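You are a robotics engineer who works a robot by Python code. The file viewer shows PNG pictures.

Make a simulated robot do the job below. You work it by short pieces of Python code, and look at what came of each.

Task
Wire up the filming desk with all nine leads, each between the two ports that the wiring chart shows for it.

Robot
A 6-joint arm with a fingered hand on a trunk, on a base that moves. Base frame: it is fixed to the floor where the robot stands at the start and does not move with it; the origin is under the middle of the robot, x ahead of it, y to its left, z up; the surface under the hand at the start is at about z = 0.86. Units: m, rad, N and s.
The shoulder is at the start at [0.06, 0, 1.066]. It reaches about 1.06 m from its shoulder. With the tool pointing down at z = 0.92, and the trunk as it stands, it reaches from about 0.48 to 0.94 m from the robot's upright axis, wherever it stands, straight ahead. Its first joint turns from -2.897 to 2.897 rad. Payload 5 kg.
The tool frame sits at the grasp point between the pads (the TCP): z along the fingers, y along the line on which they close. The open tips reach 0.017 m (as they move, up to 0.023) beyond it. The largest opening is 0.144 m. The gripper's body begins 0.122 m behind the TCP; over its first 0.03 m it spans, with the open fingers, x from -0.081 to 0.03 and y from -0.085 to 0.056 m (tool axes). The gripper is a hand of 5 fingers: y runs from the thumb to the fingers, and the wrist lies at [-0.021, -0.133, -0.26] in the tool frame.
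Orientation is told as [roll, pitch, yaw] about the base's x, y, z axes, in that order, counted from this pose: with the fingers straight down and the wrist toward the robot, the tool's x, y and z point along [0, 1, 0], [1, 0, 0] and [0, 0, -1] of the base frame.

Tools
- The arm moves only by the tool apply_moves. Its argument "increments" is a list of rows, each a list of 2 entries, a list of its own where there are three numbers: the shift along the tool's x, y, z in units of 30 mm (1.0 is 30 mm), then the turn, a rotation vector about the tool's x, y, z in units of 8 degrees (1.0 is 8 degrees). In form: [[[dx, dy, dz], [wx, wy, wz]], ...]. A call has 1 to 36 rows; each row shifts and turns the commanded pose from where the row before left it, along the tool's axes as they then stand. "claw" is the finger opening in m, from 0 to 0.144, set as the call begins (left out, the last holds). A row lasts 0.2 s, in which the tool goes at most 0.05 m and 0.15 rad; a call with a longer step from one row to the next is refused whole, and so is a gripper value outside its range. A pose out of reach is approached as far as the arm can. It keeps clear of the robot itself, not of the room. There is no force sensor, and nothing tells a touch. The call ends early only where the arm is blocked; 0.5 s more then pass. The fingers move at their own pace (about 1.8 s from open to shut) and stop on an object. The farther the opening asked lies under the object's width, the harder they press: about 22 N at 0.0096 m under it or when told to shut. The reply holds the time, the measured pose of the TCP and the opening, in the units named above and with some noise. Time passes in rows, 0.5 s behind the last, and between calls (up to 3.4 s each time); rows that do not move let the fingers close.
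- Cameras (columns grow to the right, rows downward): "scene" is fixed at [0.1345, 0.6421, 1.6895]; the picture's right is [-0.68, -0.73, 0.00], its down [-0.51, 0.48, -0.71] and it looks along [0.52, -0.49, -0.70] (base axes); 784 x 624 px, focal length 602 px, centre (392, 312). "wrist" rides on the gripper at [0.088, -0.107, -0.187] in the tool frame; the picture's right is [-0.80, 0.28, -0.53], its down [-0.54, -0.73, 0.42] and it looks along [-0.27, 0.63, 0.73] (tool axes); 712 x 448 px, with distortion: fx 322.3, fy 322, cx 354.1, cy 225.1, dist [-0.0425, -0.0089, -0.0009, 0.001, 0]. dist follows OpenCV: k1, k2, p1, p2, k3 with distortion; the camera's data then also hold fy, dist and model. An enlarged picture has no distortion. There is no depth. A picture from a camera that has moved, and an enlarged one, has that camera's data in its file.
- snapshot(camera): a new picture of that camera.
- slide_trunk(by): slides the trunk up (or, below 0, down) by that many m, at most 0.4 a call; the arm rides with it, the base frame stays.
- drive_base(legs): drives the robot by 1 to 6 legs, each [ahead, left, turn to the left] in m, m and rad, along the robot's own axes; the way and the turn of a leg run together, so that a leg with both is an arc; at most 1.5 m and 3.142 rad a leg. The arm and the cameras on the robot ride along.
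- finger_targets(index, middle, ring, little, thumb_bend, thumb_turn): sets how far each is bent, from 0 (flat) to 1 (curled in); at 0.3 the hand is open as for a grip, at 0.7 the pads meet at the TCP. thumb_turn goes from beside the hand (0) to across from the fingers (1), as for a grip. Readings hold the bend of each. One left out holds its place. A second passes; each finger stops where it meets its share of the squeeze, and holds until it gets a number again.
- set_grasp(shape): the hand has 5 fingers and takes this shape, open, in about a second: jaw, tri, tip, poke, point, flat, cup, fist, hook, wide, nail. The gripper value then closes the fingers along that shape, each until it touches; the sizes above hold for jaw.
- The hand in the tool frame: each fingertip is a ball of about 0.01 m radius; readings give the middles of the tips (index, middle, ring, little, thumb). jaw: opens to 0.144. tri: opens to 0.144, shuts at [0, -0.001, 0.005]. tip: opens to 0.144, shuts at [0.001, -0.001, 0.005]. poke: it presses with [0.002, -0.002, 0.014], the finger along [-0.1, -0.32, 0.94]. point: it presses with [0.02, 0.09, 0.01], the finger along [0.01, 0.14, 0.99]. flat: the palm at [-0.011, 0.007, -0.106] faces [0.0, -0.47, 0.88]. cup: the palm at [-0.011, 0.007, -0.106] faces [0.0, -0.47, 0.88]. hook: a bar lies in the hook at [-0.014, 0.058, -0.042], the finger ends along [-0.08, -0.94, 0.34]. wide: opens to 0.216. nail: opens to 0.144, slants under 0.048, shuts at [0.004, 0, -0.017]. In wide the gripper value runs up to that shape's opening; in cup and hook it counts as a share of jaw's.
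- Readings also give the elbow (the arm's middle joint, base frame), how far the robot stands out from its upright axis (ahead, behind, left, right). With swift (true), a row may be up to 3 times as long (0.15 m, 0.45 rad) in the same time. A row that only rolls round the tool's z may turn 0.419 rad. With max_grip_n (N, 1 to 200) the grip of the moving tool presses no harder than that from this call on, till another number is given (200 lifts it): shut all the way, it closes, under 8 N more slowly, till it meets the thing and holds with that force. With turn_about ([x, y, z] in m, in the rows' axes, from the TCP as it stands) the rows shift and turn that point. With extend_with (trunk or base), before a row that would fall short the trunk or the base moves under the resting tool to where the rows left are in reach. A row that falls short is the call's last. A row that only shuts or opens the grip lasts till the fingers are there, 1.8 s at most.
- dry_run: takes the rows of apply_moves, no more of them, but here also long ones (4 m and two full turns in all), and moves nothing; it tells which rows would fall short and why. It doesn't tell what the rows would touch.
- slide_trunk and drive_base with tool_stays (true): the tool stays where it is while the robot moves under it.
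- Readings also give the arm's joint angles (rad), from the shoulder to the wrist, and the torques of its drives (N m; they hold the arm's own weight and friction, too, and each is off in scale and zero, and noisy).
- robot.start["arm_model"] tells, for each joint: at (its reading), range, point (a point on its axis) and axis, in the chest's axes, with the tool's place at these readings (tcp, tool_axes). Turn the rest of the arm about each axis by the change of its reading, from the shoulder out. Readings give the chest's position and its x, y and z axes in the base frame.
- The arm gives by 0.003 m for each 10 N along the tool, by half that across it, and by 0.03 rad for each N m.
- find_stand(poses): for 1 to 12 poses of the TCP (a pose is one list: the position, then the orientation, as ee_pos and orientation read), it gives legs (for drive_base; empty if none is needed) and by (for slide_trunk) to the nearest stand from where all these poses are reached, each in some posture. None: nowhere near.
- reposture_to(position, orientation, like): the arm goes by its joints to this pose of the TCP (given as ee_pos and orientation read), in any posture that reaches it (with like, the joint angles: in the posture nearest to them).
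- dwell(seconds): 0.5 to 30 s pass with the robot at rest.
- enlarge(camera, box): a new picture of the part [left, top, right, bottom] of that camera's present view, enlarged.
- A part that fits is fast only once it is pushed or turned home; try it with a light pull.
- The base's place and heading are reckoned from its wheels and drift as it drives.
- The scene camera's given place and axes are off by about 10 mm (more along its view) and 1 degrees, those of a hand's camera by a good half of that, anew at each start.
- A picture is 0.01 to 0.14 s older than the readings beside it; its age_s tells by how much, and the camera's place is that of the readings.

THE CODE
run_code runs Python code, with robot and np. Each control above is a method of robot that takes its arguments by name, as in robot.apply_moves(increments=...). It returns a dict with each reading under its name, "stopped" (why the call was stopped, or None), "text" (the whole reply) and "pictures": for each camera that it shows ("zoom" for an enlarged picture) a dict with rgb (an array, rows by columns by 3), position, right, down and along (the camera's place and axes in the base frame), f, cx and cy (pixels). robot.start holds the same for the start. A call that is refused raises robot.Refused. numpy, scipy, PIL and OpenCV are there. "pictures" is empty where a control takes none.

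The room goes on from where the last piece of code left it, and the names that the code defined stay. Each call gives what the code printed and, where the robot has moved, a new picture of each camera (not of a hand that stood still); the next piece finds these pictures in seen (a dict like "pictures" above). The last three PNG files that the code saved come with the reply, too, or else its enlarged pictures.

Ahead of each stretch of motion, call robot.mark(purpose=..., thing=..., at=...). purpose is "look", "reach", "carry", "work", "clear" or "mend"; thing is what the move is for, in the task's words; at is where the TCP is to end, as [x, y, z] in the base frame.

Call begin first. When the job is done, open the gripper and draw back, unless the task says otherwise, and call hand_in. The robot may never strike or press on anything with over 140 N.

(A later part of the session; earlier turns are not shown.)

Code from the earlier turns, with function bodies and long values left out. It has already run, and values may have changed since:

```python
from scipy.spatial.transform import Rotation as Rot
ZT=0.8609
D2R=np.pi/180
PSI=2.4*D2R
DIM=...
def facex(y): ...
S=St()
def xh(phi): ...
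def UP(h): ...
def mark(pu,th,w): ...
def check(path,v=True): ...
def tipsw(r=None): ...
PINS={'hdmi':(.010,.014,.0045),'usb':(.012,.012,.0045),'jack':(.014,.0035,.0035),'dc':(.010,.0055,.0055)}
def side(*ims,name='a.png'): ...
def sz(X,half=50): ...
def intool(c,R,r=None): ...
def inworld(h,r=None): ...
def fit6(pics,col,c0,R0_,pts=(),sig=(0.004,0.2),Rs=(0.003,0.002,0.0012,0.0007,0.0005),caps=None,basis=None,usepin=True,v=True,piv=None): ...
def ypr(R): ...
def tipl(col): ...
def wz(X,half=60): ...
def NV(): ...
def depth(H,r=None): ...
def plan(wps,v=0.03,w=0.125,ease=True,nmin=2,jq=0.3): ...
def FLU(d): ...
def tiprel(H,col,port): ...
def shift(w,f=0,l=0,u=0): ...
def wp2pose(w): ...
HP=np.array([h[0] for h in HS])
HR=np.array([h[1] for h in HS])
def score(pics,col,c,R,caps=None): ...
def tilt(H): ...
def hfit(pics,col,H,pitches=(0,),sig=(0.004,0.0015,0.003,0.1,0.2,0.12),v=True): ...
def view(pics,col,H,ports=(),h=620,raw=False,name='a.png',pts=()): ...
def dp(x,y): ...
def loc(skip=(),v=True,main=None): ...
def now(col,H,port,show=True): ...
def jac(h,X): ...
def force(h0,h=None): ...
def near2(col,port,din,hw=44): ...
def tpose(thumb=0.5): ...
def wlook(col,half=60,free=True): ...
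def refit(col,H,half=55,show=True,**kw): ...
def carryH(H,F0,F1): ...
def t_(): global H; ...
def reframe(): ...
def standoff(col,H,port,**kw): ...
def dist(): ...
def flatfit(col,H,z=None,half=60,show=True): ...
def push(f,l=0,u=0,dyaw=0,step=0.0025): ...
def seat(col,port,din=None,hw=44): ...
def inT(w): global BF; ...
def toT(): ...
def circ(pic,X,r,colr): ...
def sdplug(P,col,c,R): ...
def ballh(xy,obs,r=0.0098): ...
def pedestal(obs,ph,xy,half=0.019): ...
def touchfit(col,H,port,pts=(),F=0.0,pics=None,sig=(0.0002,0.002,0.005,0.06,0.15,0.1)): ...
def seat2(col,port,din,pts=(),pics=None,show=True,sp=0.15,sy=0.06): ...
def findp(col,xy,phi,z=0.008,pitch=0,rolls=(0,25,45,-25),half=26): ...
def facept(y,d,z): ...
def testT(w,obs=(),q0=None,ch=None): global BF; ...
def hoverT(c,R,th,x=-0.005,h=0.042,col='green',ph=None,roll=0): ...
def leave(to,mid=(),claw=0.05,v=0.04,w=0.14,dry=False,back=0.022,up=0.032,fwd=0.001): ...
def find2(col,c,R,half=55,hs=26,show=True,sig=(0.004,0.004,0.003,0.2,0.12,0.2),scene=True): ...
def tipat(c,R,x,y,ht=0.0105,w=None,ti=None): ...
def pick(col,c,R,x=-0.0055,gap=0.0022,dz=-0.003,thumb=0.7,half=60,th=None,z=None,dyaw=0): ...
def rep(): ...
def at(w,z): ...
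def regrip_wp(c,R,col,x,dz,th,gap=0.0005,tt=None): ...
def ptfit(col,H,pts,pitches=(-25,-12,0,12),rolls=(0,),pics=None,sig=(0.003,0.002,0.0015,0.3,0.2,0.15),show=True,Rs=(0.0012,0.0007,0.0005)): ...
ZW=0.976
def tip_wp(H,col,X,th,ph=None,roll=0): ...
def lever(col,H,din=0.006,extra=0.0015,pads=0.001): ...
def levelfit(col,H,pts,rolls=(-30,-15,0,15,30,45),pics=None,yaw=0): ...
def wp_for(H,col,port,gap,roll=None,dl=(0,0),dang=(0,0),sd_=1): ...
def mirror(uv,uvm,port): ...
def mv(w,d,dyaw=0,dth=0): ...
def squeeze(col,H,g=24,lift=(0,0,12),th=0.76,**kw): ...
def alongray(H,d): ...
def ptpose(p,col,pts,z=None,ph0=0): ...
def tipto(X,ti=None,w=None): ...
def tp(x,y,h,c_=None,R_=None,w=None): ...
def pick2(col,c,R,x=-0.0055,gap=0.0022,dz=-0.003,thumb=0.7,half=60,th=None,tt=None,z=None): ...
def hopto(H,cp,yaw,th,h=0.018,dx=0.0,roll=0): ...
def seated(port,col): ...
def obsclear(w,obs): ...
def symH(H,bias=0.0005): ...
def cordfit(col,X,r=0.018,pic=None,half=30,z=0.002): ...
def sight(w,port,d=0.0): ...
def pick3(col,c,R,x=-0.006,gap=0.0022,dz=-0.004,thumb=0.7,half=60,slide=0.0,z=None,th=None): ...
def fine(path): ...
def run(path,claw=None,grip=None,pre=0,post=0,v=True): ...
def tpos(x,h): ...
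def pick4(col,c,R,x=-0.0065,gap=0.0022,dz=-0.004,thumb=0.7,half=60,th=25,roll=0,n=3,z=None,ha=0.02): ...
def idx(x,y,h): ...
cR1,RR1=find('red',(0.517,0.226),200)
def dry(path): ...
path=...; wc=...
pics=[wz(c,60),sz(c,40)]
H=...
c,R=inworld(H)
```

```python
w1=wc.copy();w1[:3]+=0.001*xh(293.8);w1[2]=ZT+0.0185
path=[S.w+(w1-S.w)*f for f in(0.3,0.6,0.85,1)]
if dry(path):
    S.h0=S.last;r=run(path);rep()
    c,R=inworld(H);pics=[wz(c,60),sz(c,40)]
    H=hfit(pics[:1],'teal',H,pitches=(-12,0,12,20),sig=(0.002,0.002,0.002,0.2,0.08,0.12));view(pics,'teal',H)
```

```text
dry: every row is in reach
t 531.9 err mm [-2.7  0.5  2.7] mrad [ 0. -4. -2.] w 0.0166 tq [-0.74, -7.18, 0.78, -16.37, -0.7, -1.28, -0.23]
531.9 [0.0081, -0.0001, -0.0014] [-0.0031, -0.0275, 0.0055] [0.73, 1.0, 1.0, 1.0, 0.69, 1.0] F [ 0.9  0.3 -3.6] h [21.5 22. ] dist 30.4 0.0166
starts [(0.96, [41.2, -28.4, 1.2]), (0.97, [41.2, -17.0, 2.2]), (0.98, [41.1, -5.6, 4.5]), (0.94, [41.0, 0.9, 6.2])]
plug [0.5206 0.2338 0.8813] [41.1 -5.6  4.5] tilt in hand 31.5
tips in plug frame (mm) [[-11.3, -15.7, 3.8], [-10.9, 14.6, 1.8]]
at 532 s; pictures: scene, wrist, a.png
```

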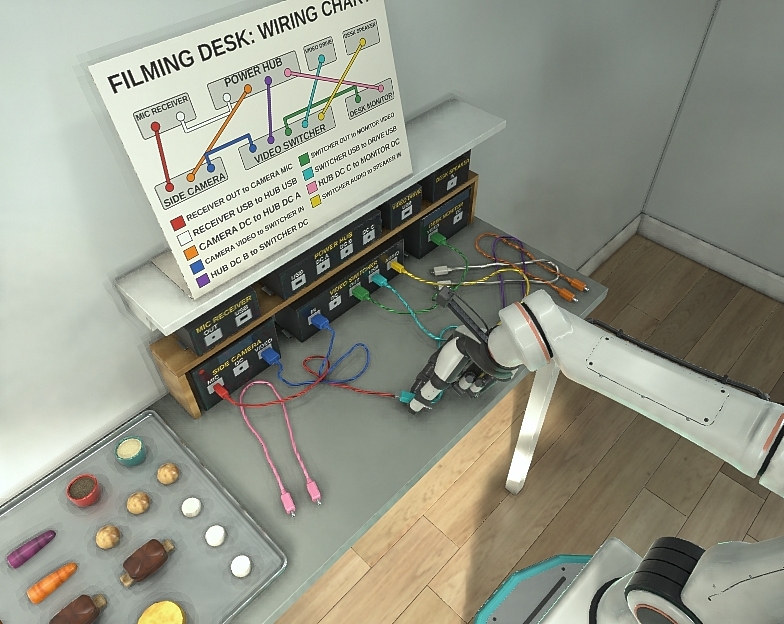

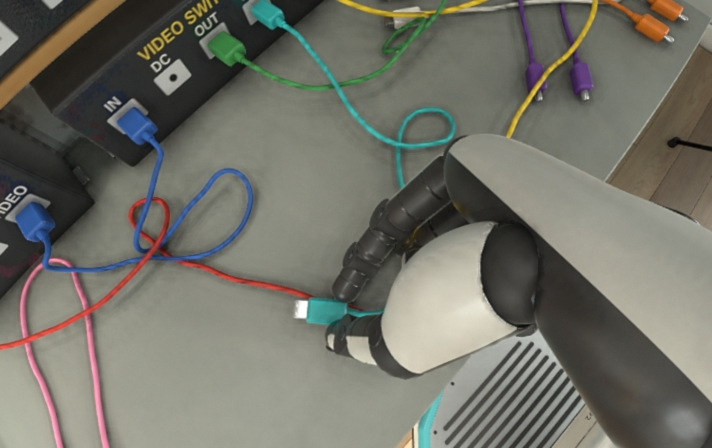

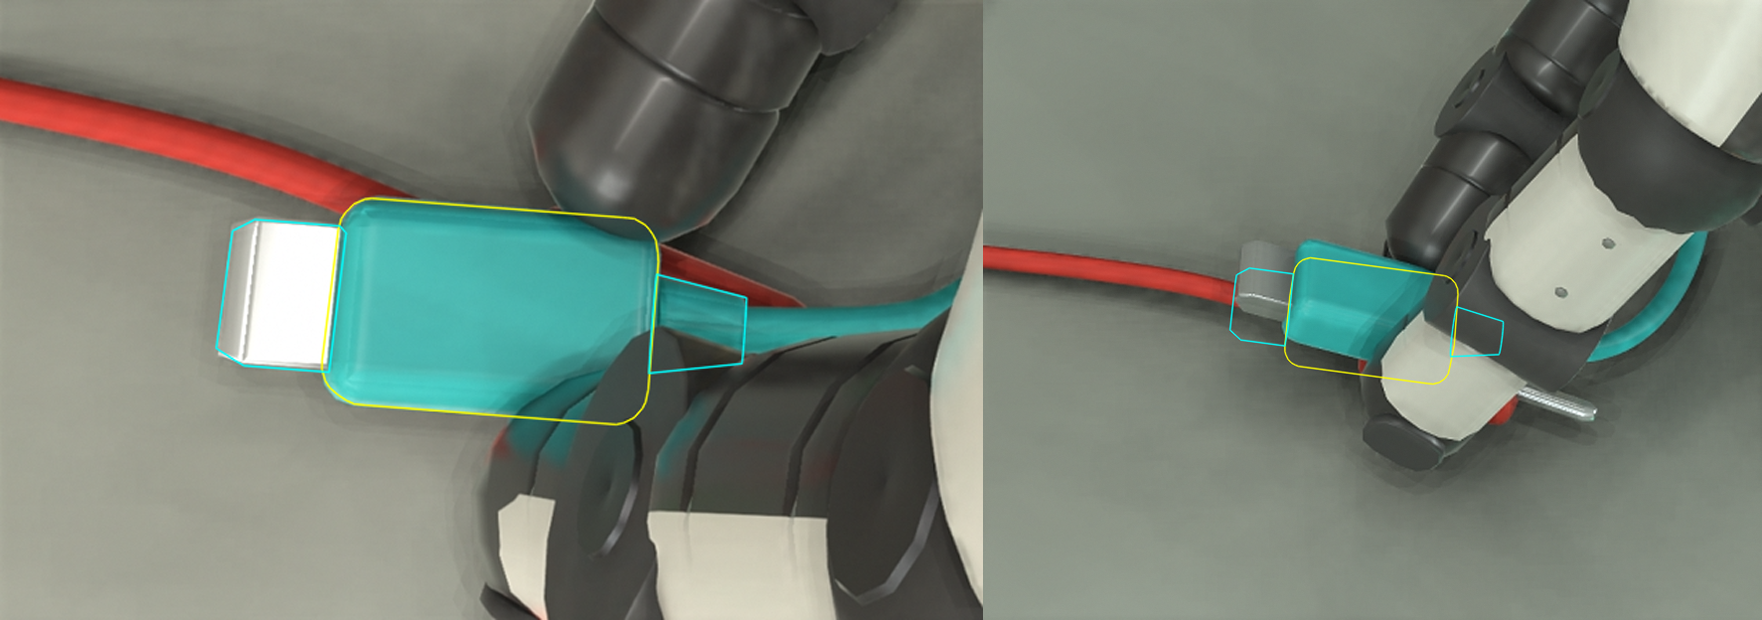

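```python
path=[mv(S.w,[0,0,-1.8]),mv(S.w,[0,0,-3.5])]
r=run(path);rep()
c,R=inworld(H);pics=[wz(c,60),sz(c,40)]
H=hfit(pics,'teal',H,pitches=(-12,0,12),sig=(0.002,0.002,0.002,0.2,0.08,0.12));view(pics,'teal',H)
```

```text
t 532.7 err mm [-2.   0.3  2.2] mrad [-1. -4. -3.] w 0.0156 tq [-0.13, -7.27, 0.55, -16.57, -0.52, -1.21, -0.32]
532.7 [0.0081, -0.0001, -0.0014] [-0.0031, -0.0275, 0.0055] [0.73, 1.0, 1.0, 1.0, 0.69, 1.0] F [ 0.2  0.6 -3. ] h [17.5 17.9] dist 30.4 0.0156
starts [(0.88, [43.2, -11.2, -0.1]), (0.89, [42.3, -8.3, 2.7]), (0.89, [41.7, -6.6, 2.0])]
plug [0.5207 0.233  0.8804] [41.7 -6.6  2. ] tilt in hand 30.6
tips in plug frame (mm) [[-11.0, -15.8, 0.1], [-10.1, 14.6, -0.6]]
at 533 s; pictures: scene, wrist, a.png
```

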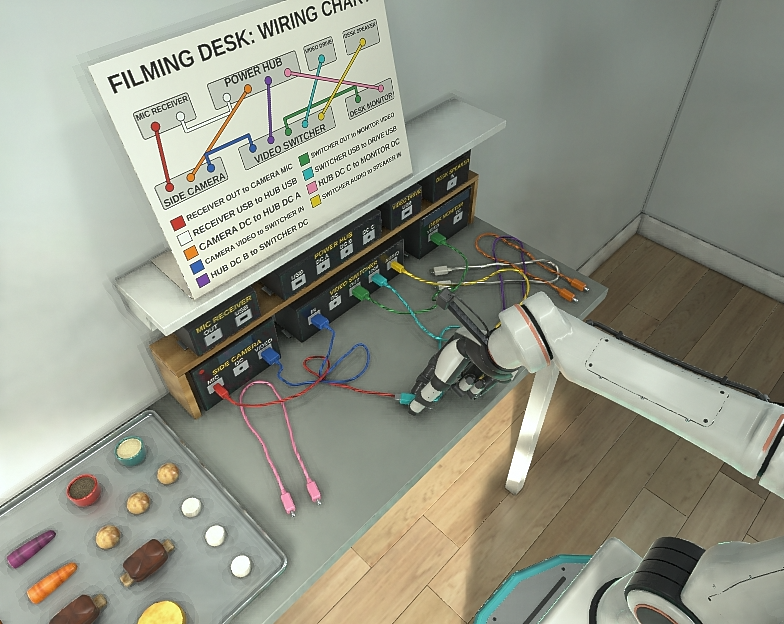

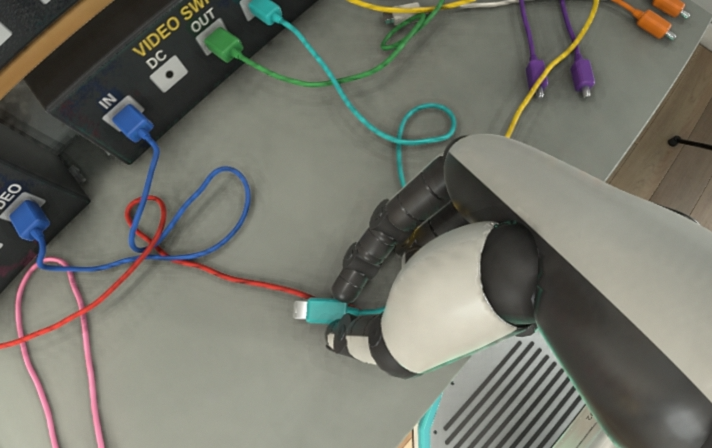

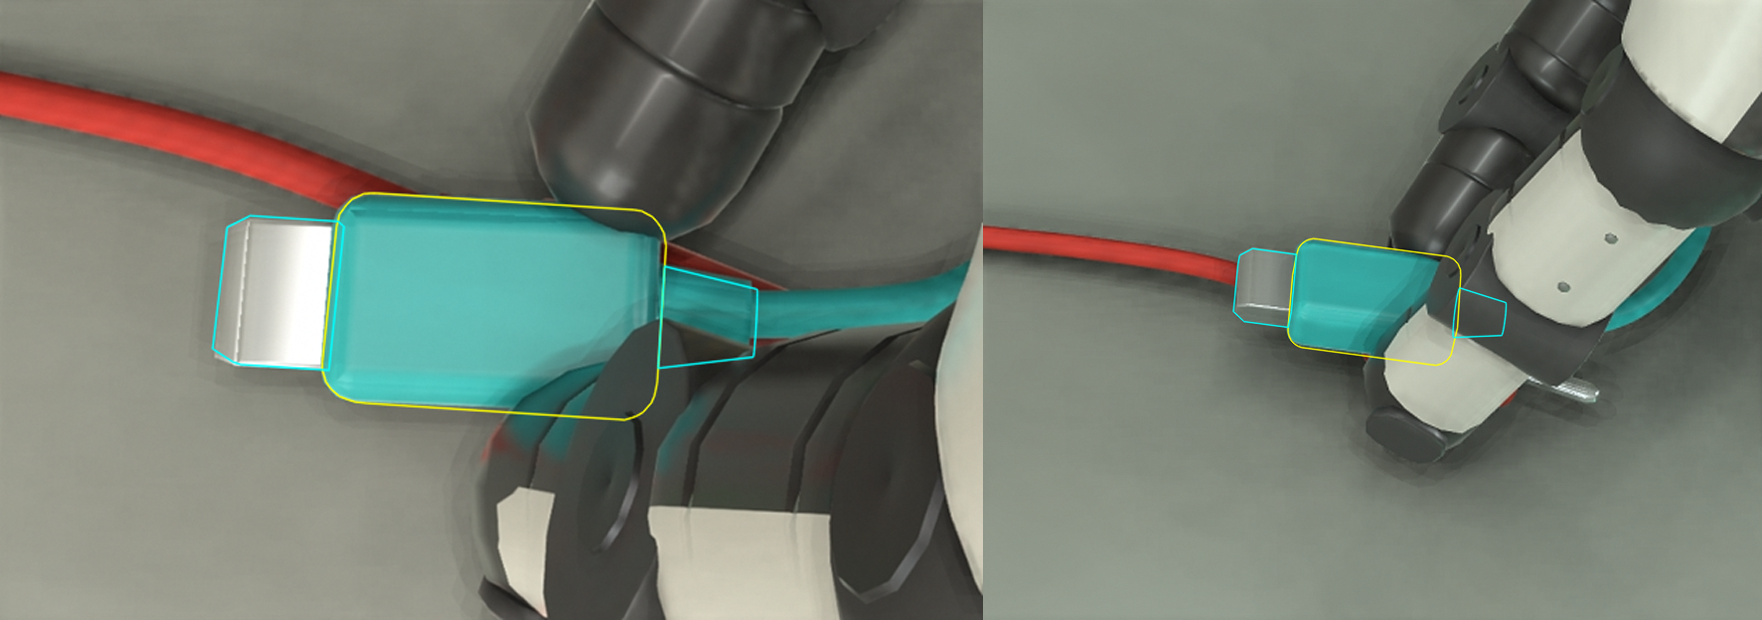

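```python
mark('carry',S.thing,mv(S.w,[3,0,16]))
H=squeeze('teal',H,lift=(3,0,16),n=2)
```

```text
t 533.5 err mm [-2.9 -0.4  0. ] mrad [-2. -5. -3.] w 0.0153 tq [0.47, -8.67, 0.52, -18.29, -0.41, -1.54, -0.33]
533.5 [0.0079, -0.0001, -0.0004] [-0.0028, -0.026, 0.0057] [0.73, 1.0, 1.0, 1.0, 0.69, 1.0] F [-0.2  0.1  0.2] h [30.4 31.1] dist 28.7 0.0153
534.5 [0.0078, 0.0076, 0.0021] [-0.0025, -0.0195, 0.0049] [0.71, 1.0, 1.0, 1.0, 0.67, 1.0] F [-0.6 -0.2  0.8] h [25.2 29.1] dist 29.1 0.0145
starts [(0.63, [47.4, -8.6, 11.4]), (0.62, [46.9, -7.9, 11.5])]
plug [0.5252 0.2285 0.8904] [47.4 -8.6 11.4] tilt in hand 28.4
tips in plug frame (mm) [[-12.0, -16.3, 1.0], [-9.6, 12.6, -1.2]]
at 535 s; pictures: scene, wrist, a.png
```

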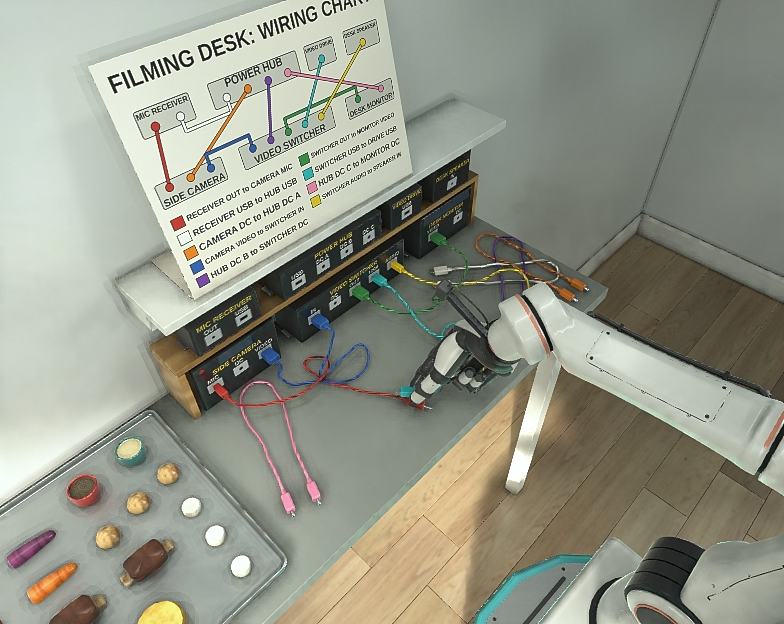

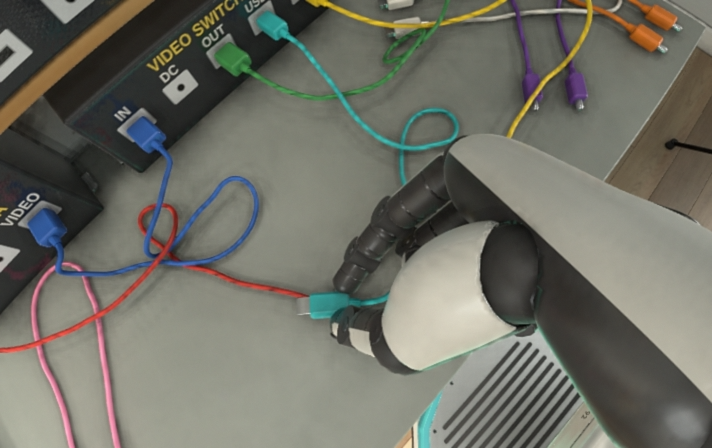

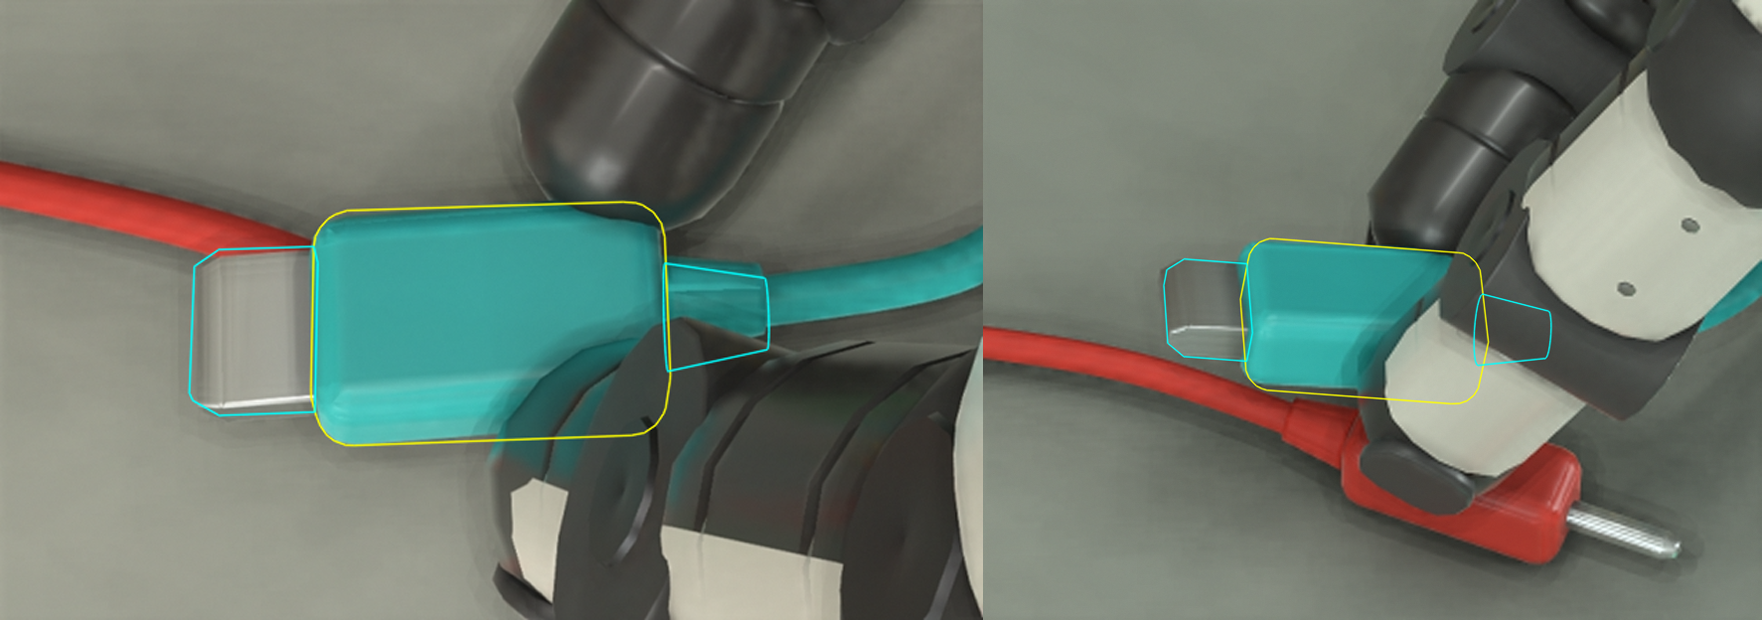

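```python
H=ptfit('teal',H,[((-22,0,0),(765,296)),((22,6,2.25),(222,405)),((22,-6,2.25),(222,257)),((22,6,2.25),(1183,329)),((22,-6,2.25),(1183,261))],pitches=(-8,0,8),rolls=(0,12),sig=(0.003,0.002,0.0015,0.4,0.2,0.2))
reframe();print('tilt',tilt(H),S.w)
```

```text
[(0.42, np.float64(27.4), 4.9), (0.42, np.float64(27.4), 4.9), (0.42, np.float64(27.4), 4.9), (0.42, np.float64(27.4), 4.9), (0.42, np.float64(27.4), 4.9), (0.42, np.float64(27.5), 4.9)]
plug [0.5254 0.2279 0.8898] [49.4 -9.6 11.5] tilt 27.4
tips in plug frame (mm) [[-12.2, -15.3, 1.8], [-8.7, 13.6, -0.7]]
tilt 28.017606622678876 [ 0.5223  0.2199  0.8885 43.8546 36.7353  1.      7.9983]
at 535 s; pictures: a.png
```

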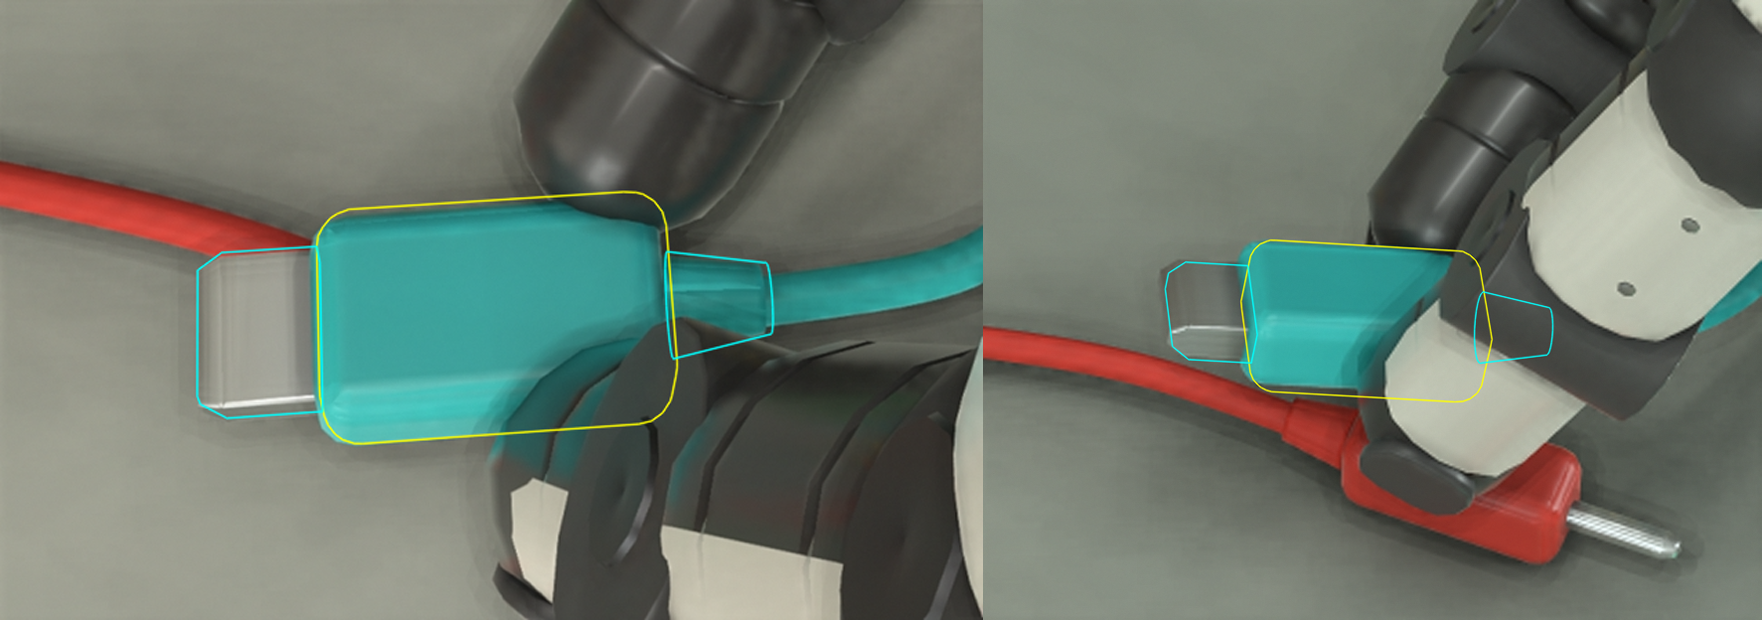

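```python
print(HP.round(3),HR)
for th in (50,55,60,65):
    Hh=(H[0],H[1])
    # plug turned about the pinch axis
    F=np.array(S.last['fingertips']);m=F[0]-F[4];m/=np.linalg.norm(m);pn=(F[0]+F[4])/2
    for sg in(1,-1):
        dR=Rot.from_rotvec(sg*m*(th-tilt(H))*D2R).as_matrix();H2=(pn+dR@(H[0]-pn),dR@H[1])
        if abs(tilt(H2)-th)<3: break
    w=wp_for(H2,'teal','drv_usb',0.0);print(th,w.round(3),sight(w,'drv_usb'));check([w])
```

```text
[[ 0.008  0.008  0.002]
 [-0.002 -0.02   0.005]
 [ 0.008  0.023 -0.012]
 [ 0.005  0.039 -0.047]
 [ 0.01   0.038 -0.1  ]
 [-0.002 -0.038 -0.022]
 [ 0.002 -0.05  -0.07 ]
 [ 0.005 -0.045 -0.11 ]
 [ 0.    -0.05  -0.16 ]
 [-0.015  0.045 -0.043]
 [-0.014  0.003 -0.045]
 [-0.037  0.043 -0.053]
 [-0.036  0.002 -0.053]
 [-0.058  0.03  -0.065]
 [-0.055 -0.003 -0.063]
 [-0.064  0.03  -0.095]
 [-0.03   0.042 -0.09 ]
 [-0.06  -0.03  -0.15 ]
 [ 0.091 -0.118 -0.206]
 [-0.021 -0.085 -0.197]] [0.01   0.0105 0.008  0.015  0.017  0.018  0.02   0.028  0.033  0.014  0.014  0.0135 0.0135 0.0135 0.0135 0.018  0.017  0.025  0.018  0.04  ]
50 [ 0.726  0.003  1.009 -4.431 50.579  1.    -4.826] (0.001, array([-0.104,  0.071,  0.21 ]))
rows 1 clear rack/shelf/chart/table [0.02  0.029 0.049 0.124] [(0, 1), (0, 6), (0, 6), (0, 13)] lim 0.99 q6 1.26 dq 0.87 err 0.0000 [ 0.02  0.08  1.47 -1.05  1.26  2.02]
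55 [ 0.726  0.003  1.009 -4.431 55.579  1.    -4.826] (0.011, array([-0.122,  0.073,  0.202]))
rows 1 clear rack/shelf/chart/table [0.02  0.036 0.056 0.116] [(0, 1), (0, 6), (0, 6), (0, 13)] lim 0.84 q6 1.13 dq 1.01 err 0.0000 [ 0.02  0.03  1.57 -1.07  1.13  2.16]
60 [ 0.726  0.003  1.009 -4.431 60.579  1.    -4.826] (0.022, array([-0.139,  0.074,  0.193]))
rows 1 clear rack/shelf/chart/table [0.02  0.042 0.063 0.108] [(0, 1), (0, 6), (0, 6), (0, 13)] lim 0.69 q6 1.00 dq 1.17 err 0.0000 [ 0.03 -0.01  1.67 -1.11  1.    2.32]
65 [ 0.726  0.003  1.009 -4.431 65.579  1.    -4.826] (0.035, array([-0.156,  0.075,  0.182]))
rows 1 clear rack/shelf/chart/table [0.02  0.049 0.07  0.1  ] [(0, 1), (0, 6), (0, 6), (0, 13)] lim 0.51 q6 0.89 dq 1.34 err 0.0000 [ 0.03 -0.05  1.75 -1.18  0.89  2.49]
at 535 s; pictures: none, as the robot has not moved
```

```python
OBS=[seated('sw_aud','yellow'),seated('sw_usb','teal'),seated('sw_out','green'),seated('mon_vid','green')]
for y in(-0.02,0.0,0.02,0.06):
    wl=tip_wp(H,'teal',facept(y,0.016,ZW-0.009),61,roll=-5);wl2=shift(wl,0.022);print(y,wl.round(3),obsclear(wl2,OBS));check([wl2])
    p,R=wp2pose(wl);print(ypr(R@H[1]))
```

```text
-0.02 [ 0.716 -0.022  0.95  -8.82  61.     1.    -5.   ] [('yellow', 0.0432, 5), ('teal', 0.0744, 5), ('green', 0.1157, 5), ('green', 0.0284, 9)]
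rows 1 clear rack/shelf/chart/table [0.008 0.077 0.089 0.048] [(0, 1), (0, 7), (0, 18), (0, 13)] lim 0.46 q6 0.95 dq 1.39 err 0.0000 [ 0.04  0.06  1.74 -1.23  0.95  2.54]
[  2.4 -31.9  -5.4]
0.0 [ 0.715 -0.002  0.95  -8.82  61.     1.    -5.   ] [('yellow', 0.0325, 14), ('teal', 0.0594, 5), ('green', 0.0978, 5), ('green', 0.04, 9)]
rows 1 clear rack/shelf/chart/table [0.008 0.077 0.089 0.048] [(0, 1), (0, 7), (0, 18), (0, 13)] lim 0.44 q6 0.99 dq 1.41 err 0.0000 [-0.    0.06  1.74 -1.25  0.99  2.56]
[  2.4 -31.9  -5.4]
0.02 [ 0.715  0.018  0.95  -8.82  61.     1.    -5.   ] [('yellow', 0.0251, 1), ('teal', 0.047, 5), ('green', 0.0808, 5), ('green', 0.0554, 9)]
rows 1 clear rack/shelf/chart/table [0.008 0.077 0.089 0.048] [(0, 1), (0, 7), (0, 18), (0, 13)] lim 0.43 q6 1.04 dq 1.43 err 0.0000 [-0.04  0.06  1.74 -1.27  1.04  2.57]
[  2.4 -31.9  -5.4]
0.06 [ 0.713  0.058  0.95  -8.82  61.     1.    -5.   ] [('yellow', 0.0254, 11), ('teal', 0.0276, 1), ('green', 0.0515, 5), ('green', 0.091, 9)]
rows 1 clear rack/shelf/chart/table [0.008 0.077 0.089 0.048] [(0, 1), (0, 7), (0, 18), (0, 13)] lim 0.40 q6 1.12 dq 1.46 err 0.0000 [-0.13  0.06  1.74 -1.31  1.12  2.6 ]
[  2.4 -31.9  -5.4]
at 535 s; pictures: none, as the robot has not moved
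```

```python
wl=tip_wp(H,'teal',facept(0.012,0.016,ZW-0.009),61,roll=-1);print(wl,ypr(wp2pose(wl)[1]@H[1]))
w1=mv(S.w,[20,-10,35],-4,3);w2=(w1+wl)/2;w2[2]=0.965;w3=shift(wl,-0.035,0.008,0.005)
path=plan([w1,w2,w3,wl],v=0.035,w=0.12);check(path)
if dry(path):
    mark('carry',S.thing,wl);S.h0=S.last;run(path);rep()
    loc(main='drv_usb');c,R=inworld(H);pics=[wz(c,60),sz(c,40)]
    H=hfit(pics[:1],'teal',H,pitches=(-6,0,6),sig=(0.002,0.002,0.001,0.1,0.08,0.1));view(pics,'teal',H)
    c,R=inworld(H);t=c+R@tipl('teal');print('tip d',facex(t[1])-t[0],'below shelf',ZW-t[2])
```

```text
[ 0.7152  0.0099  0.9492 -6.3357 61.      1.     -1.    ] [  2.4 -32.6  -0.7]
rows 12 clear rack/shelf/chart/table [0.03  0.093 0.112 0.033] [(11, 1), (11, 7), (11, 7), (0, 11)] lim 0.48 q6 0.92 dq 0.21 err 0.0000 [ 0.02 -0.03  1.82 -1.13  0.92  2.52]
dry: every row is in reach
t 537.3 err mm [-4.5 -1.7  0.2] mrad [ 0. -4. -0.] w 0.0144 tq [-0.13, -18.13, 1.11, -18.78, -2.4, -1.28, -0.36]
537.3 [0.0078, 0.0076, 0.0021] [-0.0017, -0.0202, 0.0054] [0.71, 1.0, 1.0, 1.0, 0.67, 1.0] F [-9.6  0.8  8.8] h [88.4 88.5] dist 29.6 0.0144
loc d [2.1 0.2 1.2] [6. 2. 0.] +- [0.3 0.1 0.3] {'sw_aud': 0.01, 'drv_usb': 0.0, 'spk_in': 0.01, 'mon_vid': 0.02}
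starts [(0.77, [-1.9, -37.0, -2.5]), (0.8, [-3.9, -30.7, 0.1]), (0.81, [-5.3, -26.0, 1.7])]
plug [0.7234 0.0089 0.955 ] [ -5.3 -26.    1.7] tilt in hand 35.0
tips in plug frame (mm) [[-11.6, -16.0, 1.3], [-10.2, 13.5, 0.1]]
tip d 0.015841290133693398 below shelf 0.010687514558277766
at 537 s; pictures: scene, wrist, a.png
```

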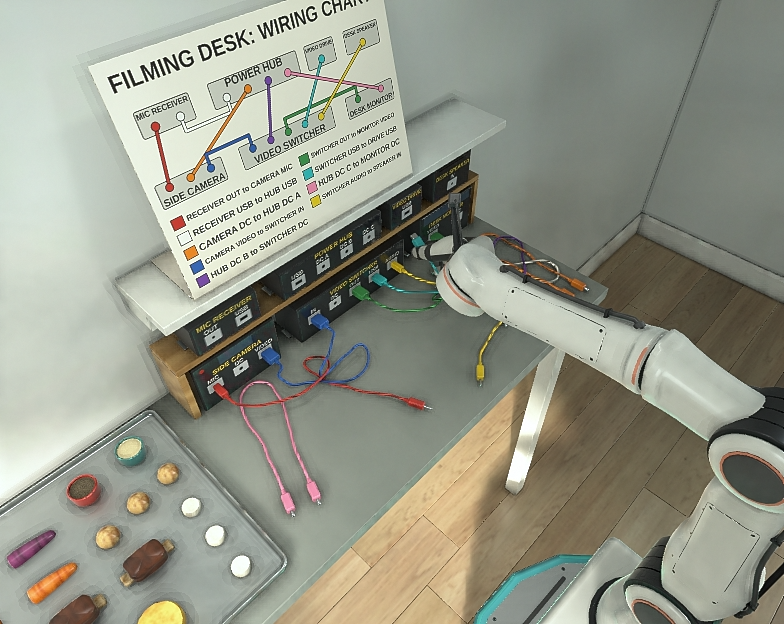

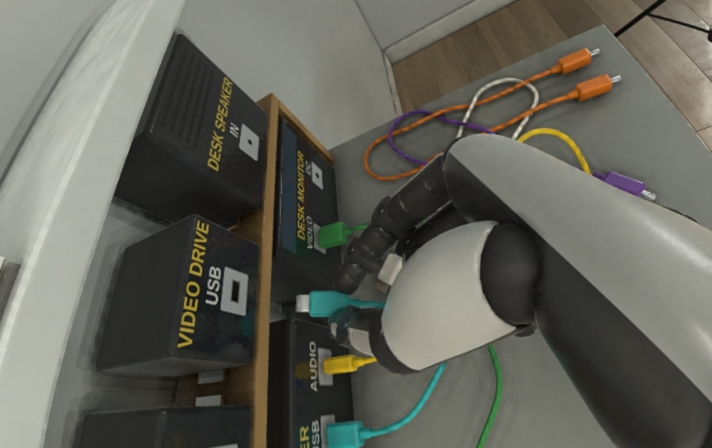

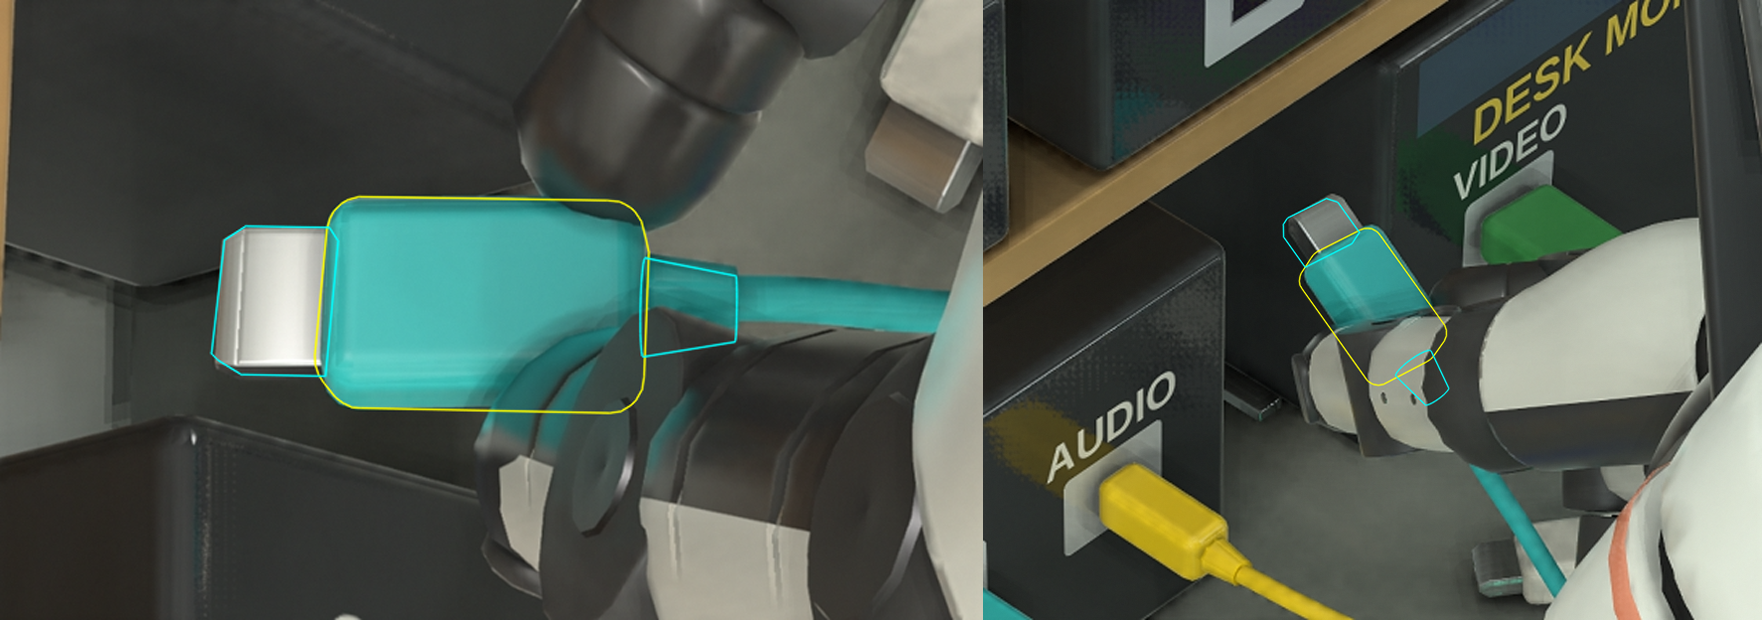

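```python
H=hfit(pics,'teal',H,pitches=(-6,0,6),sig=(0.002,0.002,0.001,0.1,0.08,0.1))
mark('work',S.thing,shift(S.w,0.02,0,0.025))
r=lever('teal',H);rep()
c,R=inworld(H);pn=tipsw()[[0,4]].mean(0);print('pinch d',facex(pn[1])-pn[0],'below shelf',ZW-pn[2])
pics=[wz(pn+0.012*NV(),60),sz(pn+0.012*NV(),40)]
side(*[p['rgb'] for p in pics])
```

```text
starts [(0.86, [-3.7, -32.4, -0.9]), (0.86, [-4.2, -30.9, -0.4]), (0.86, [-4.5, -30.0, -0.0])]
plug [0.722  0.0095 0.9565] [ -4.5 -30.   -0. ] tilt in hand 31.0
tips in plug frame (mm) [[-11.2, -16.4, -0.3], [-9.4, 13.1, -0.9]]
in 24.0 back 5.5 up 25.7
rows 8 clear rack/shelf/chart/table [0.006 0.062 0.081 0.047] [(2, 1), (7, 7), (7, 7), (0, 13)] lim 0.49 q6 0.92 dq 0.04 err 0.0000 [ 0.02  0.02  1.71 -1.1   0.97  2.43]
t 539.1 err mm [-1.2 -0.6  1. ] mrad [ 1. -3.  0.] w 0.0122 tq [0.68, -20.31, 0.31, -20.08, -2.56, -1.63, -0.3]
539.1 [0.0073, 0.0059, 0.0018] [-0.0021, -0.0188, 0.0049] [0.72, 1.0, 1.0, 1.0, 0.67, 1.0] F [-0.3 -0.1  2.3] h [115.2 114.5] dist 26.6 0.0122
pinch d 0.027775480740188874 below shelf -7.376389527424809e-05
at 539 s; pictures: scene, wrist, a.png
```

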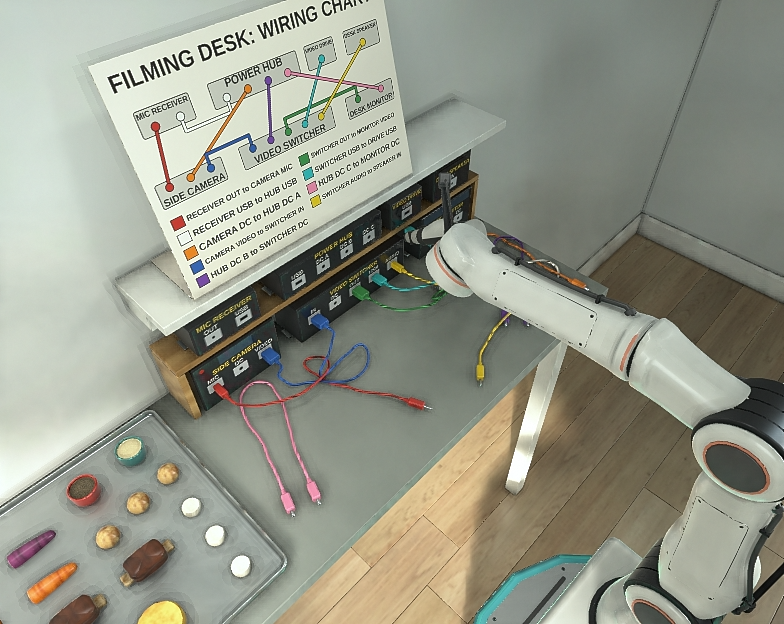

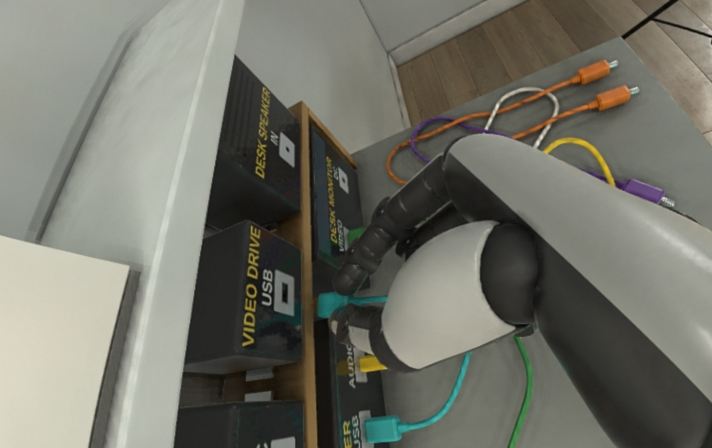

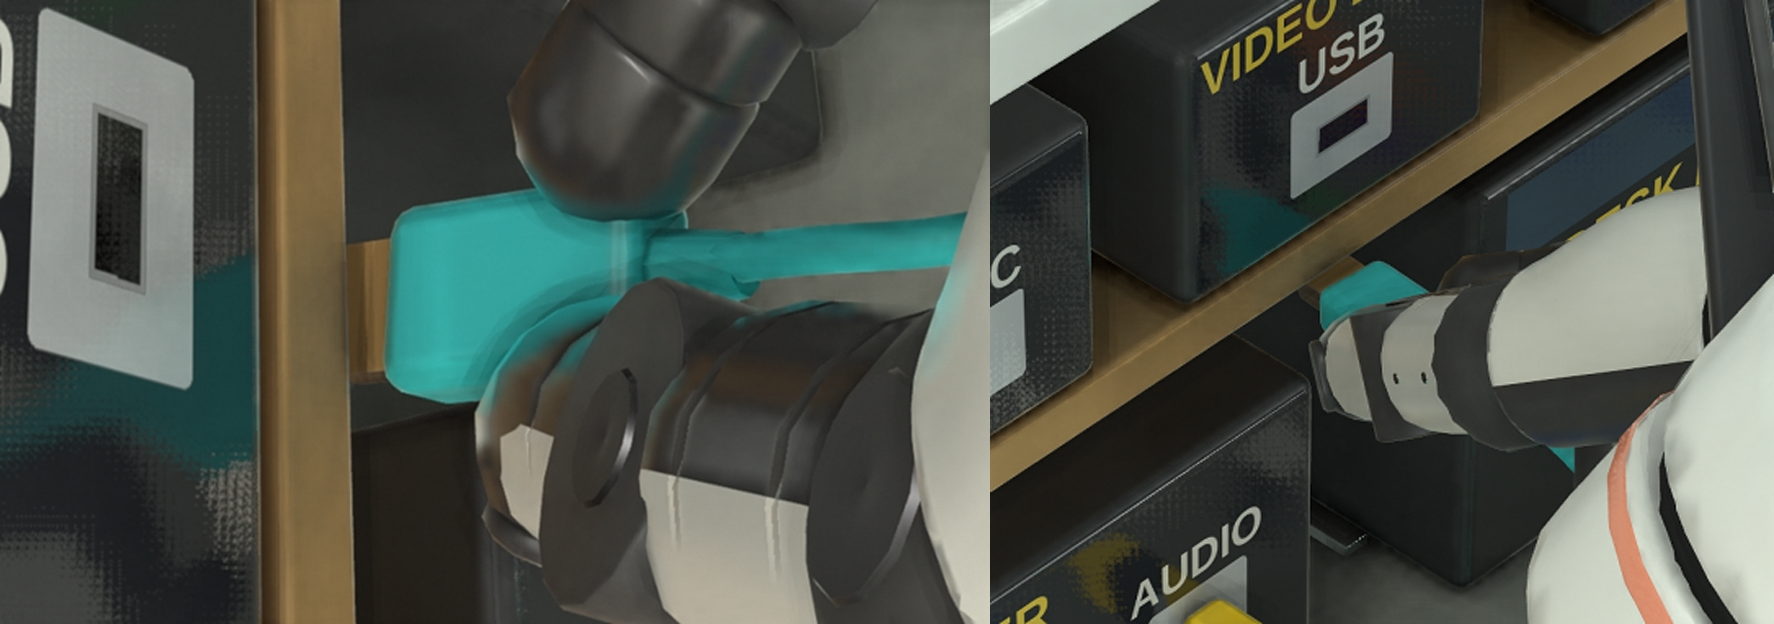

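```python
loc(main='drv_usb')
pn=tipsw()[[0,4]].mean(0)
pics=[wz(pn+0.010*NV()-UP(0.004),45),sz(pn+0.012*NV(),26)]
best=[]
for dz in(-0.003,-0.006,-0.009):
  for pit in(-15,0,15):
    for ro in(-15,0,15):
        R=Rot.from_euler('ZYX',[PSI,pit*D2R,ro*D2R]).as_matrix();c=pn+R@np.array([0.010,0,0])+UP(dz)
        c,R=fit6(pics,'teal',c,R,sig=(0.003,0.003,0.003,0.25,0.2,0.2),usepin=False,v=False,Rs=(0.002,0.0012,0.0007));best.append((score(pics,'teal',c,R),c,R))
best.sort(key=lambda o:-o[0])
for b in best[:6]: print(round(b[0],2),(1000*FLU(b[1]-pn)).round(1),ypr(b[2]));depth(intool(b[1],b[2]))
H2=intool(*best[0][1:]);view(pics,'teal',H2)
```

```text
loc d [ 0.  -0.5 -0.2] [ 3.  3. -1.] +- [0.3 0.1 0.3] {'sw_aud': 0.02, 'drv_usb': 0.0, 'spk_in': 0.02}
0.64 [ 9.4 -1.4 -3.4] [-4.7  2.9  0.6]
tips in plug frame (mm) [[-10.3, -13.0, 3.3], [-9.0, 13.6, 2.5]]
0.63 [ 9.3 -1.6 -3.7] [-4.2  2.2 -2.2]
tips in plug frame (mm) [[-10.3, -12.9, 3.1], [-8.8, 13.6, 3.6]]
0.6 [ 9.4 -1.7 -4.4] [-3.2 -1.8 -0.6]
tips in plug frame (mm) [[-10.3, -12.5, 4.9], [-8.4, 14.0, 4.5]]
0.6 [ 9.2 -1.7 -3.9] [-3.5  1.8 -4.7]
tips in plug frame (mm) [[-10.4, -12.8, 2.8], [-8.5, 13.7, 4.4]]
0.58 [ 9.2 -1.9 -4.7] [-2.3 -3.6 -4.1]
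tips in plug frame (mm) [[-10.2, -12.5, 4.8], [-7.9, 14.0, 5.9]]
0.58 [ 9.4 -1.9 -4.6] [-2.6 -2.  -3.3]
tips in plug frame (mm) [[-10.5, -12.5, 4.6], [-8.3, 14.0, 5.4]]
at 539 s; pictures: a.png
```

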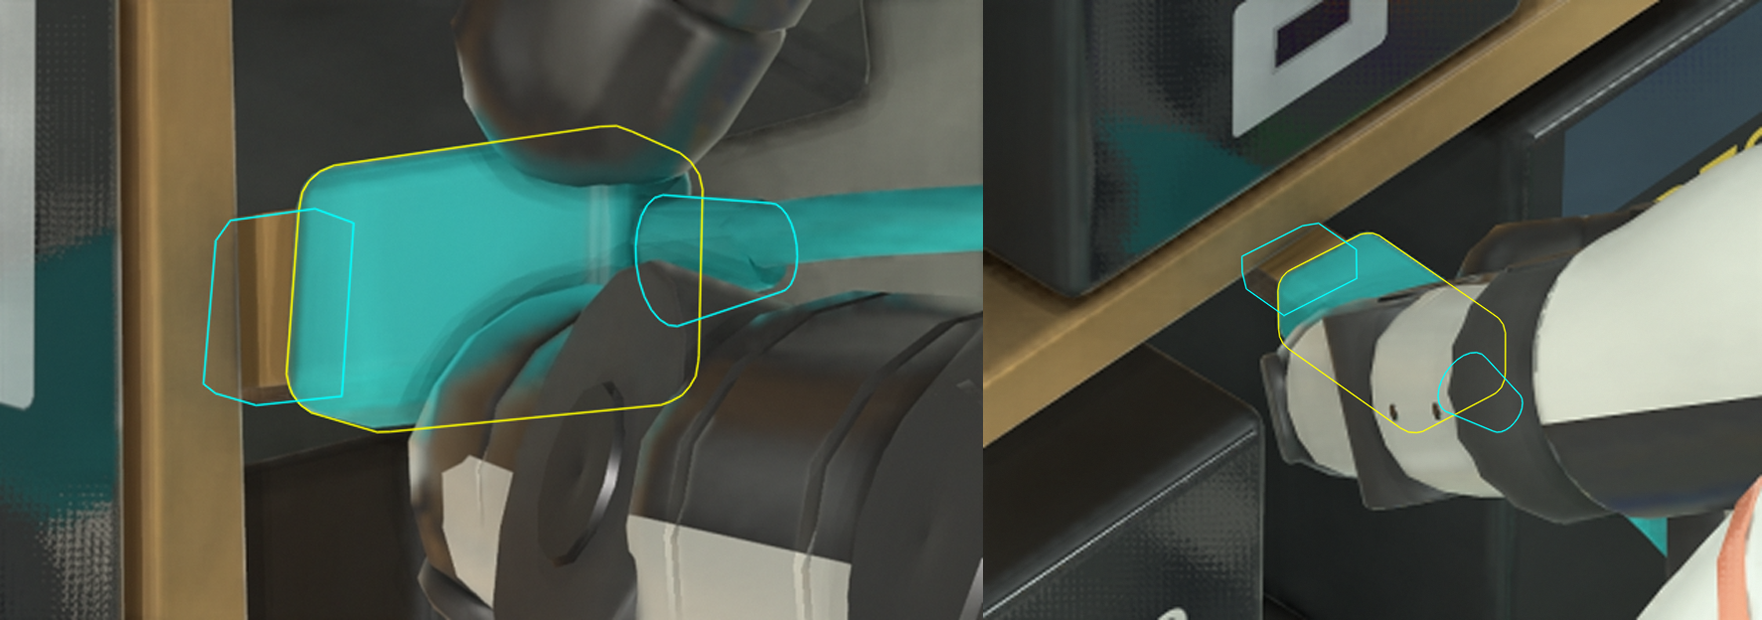

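```python
H=H2;reframe();print(tilt(H))
ws=wp_for(H,'teal','drv_usb',0.013,dang=(0,3));print(S.w,ws)
path=[shift(S.w,-0.001,0,-0.002),shift(S.w,-0.006,0,-0.003),shift(S.w,-0.014,0,0.0)]
w0=path[-1];path+=[w0+(ws-w0)*f+np.r_[-0.004*np.sin(np.pi*f)*NV(),0,0,0,0] for f in(0.2,0.5,0.8,0.95,1)];check(path)
mark('carry',S.thing,ws);run(path);rep()
loc(main='drv_usb');c,R=inworld(H);pics=[wz(c+0.008*NV(),58),sz(c+0.008*NV(),30)]
H=hfit(pics,'teal',H,pitches=(-8,0,8),sig=(0.002,0.002,0.002,0.15,0.08,0.1));print(tiprel(H,'teal','drv_usb'));view(pics,'teal',H,['drv_usb'])
```

```text
63.800220166837605
[ 0.7336  0.0112  0.9751 -7.3506 61.0256  1.     -1.5902] [ 0.7144  0.0037  1.0127 -0.3197 60.8913  1.     -1.9465]
rows 8 clear rack/shelf/chart/table [0.013 0.051 0.07  0.069] [(0, 1), (7, 6), (7, 6), (1, 13)] lim 0.56 q6 0.88 dq 0.08 err 0.0000 [ 0.1  -0.07  1.71 -0.9   0.88  2.17]
t 541.0 err mm [-3.5 -1.9  0.1] mrad [ 2. -1. -3.] w 0.0122 tq [0.04, -16.37, 0.17, -18.94, -1.92, -1.94, -0.32]
541.0 [0.0073, 0.0059, 0.0018] [-0.0021, -0.0188, 0.0049] [0.72, 1.0, 1.0, 1.0, 0.67, 1.0] F [ 5.4 -0.  -1.2] h [152.  151.2] dist 26.6 0.0122
loc d [-0.2  0.9  1.3] [ 5.  2. -3.] +- [0.3 0.1 0.3] {'sw_aud': 0.02, 'drv_usb': 0.0, 'spk_in': 0.02}
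starts [(0.86, [0.6, -5.7, -1.7]), (0.75, [-2.2, -1.1, -0.6]), (0.53, [-6.3, 6.2, 4.7])]
plug [0.7207 0.003  1.0128] [ 0.6 -5.7 -1.7] tilt in hand 55.1
tips in plug frame (mm) [[-10.0, -13.6, 2.3], [-9.5, 13.0, 2.3]]
(array([-16.32,  -1.43,   7.03]), array([ 0.6, -5.7, -1.7]))
at 541 s; pictures: scene, wrist, a.png
```

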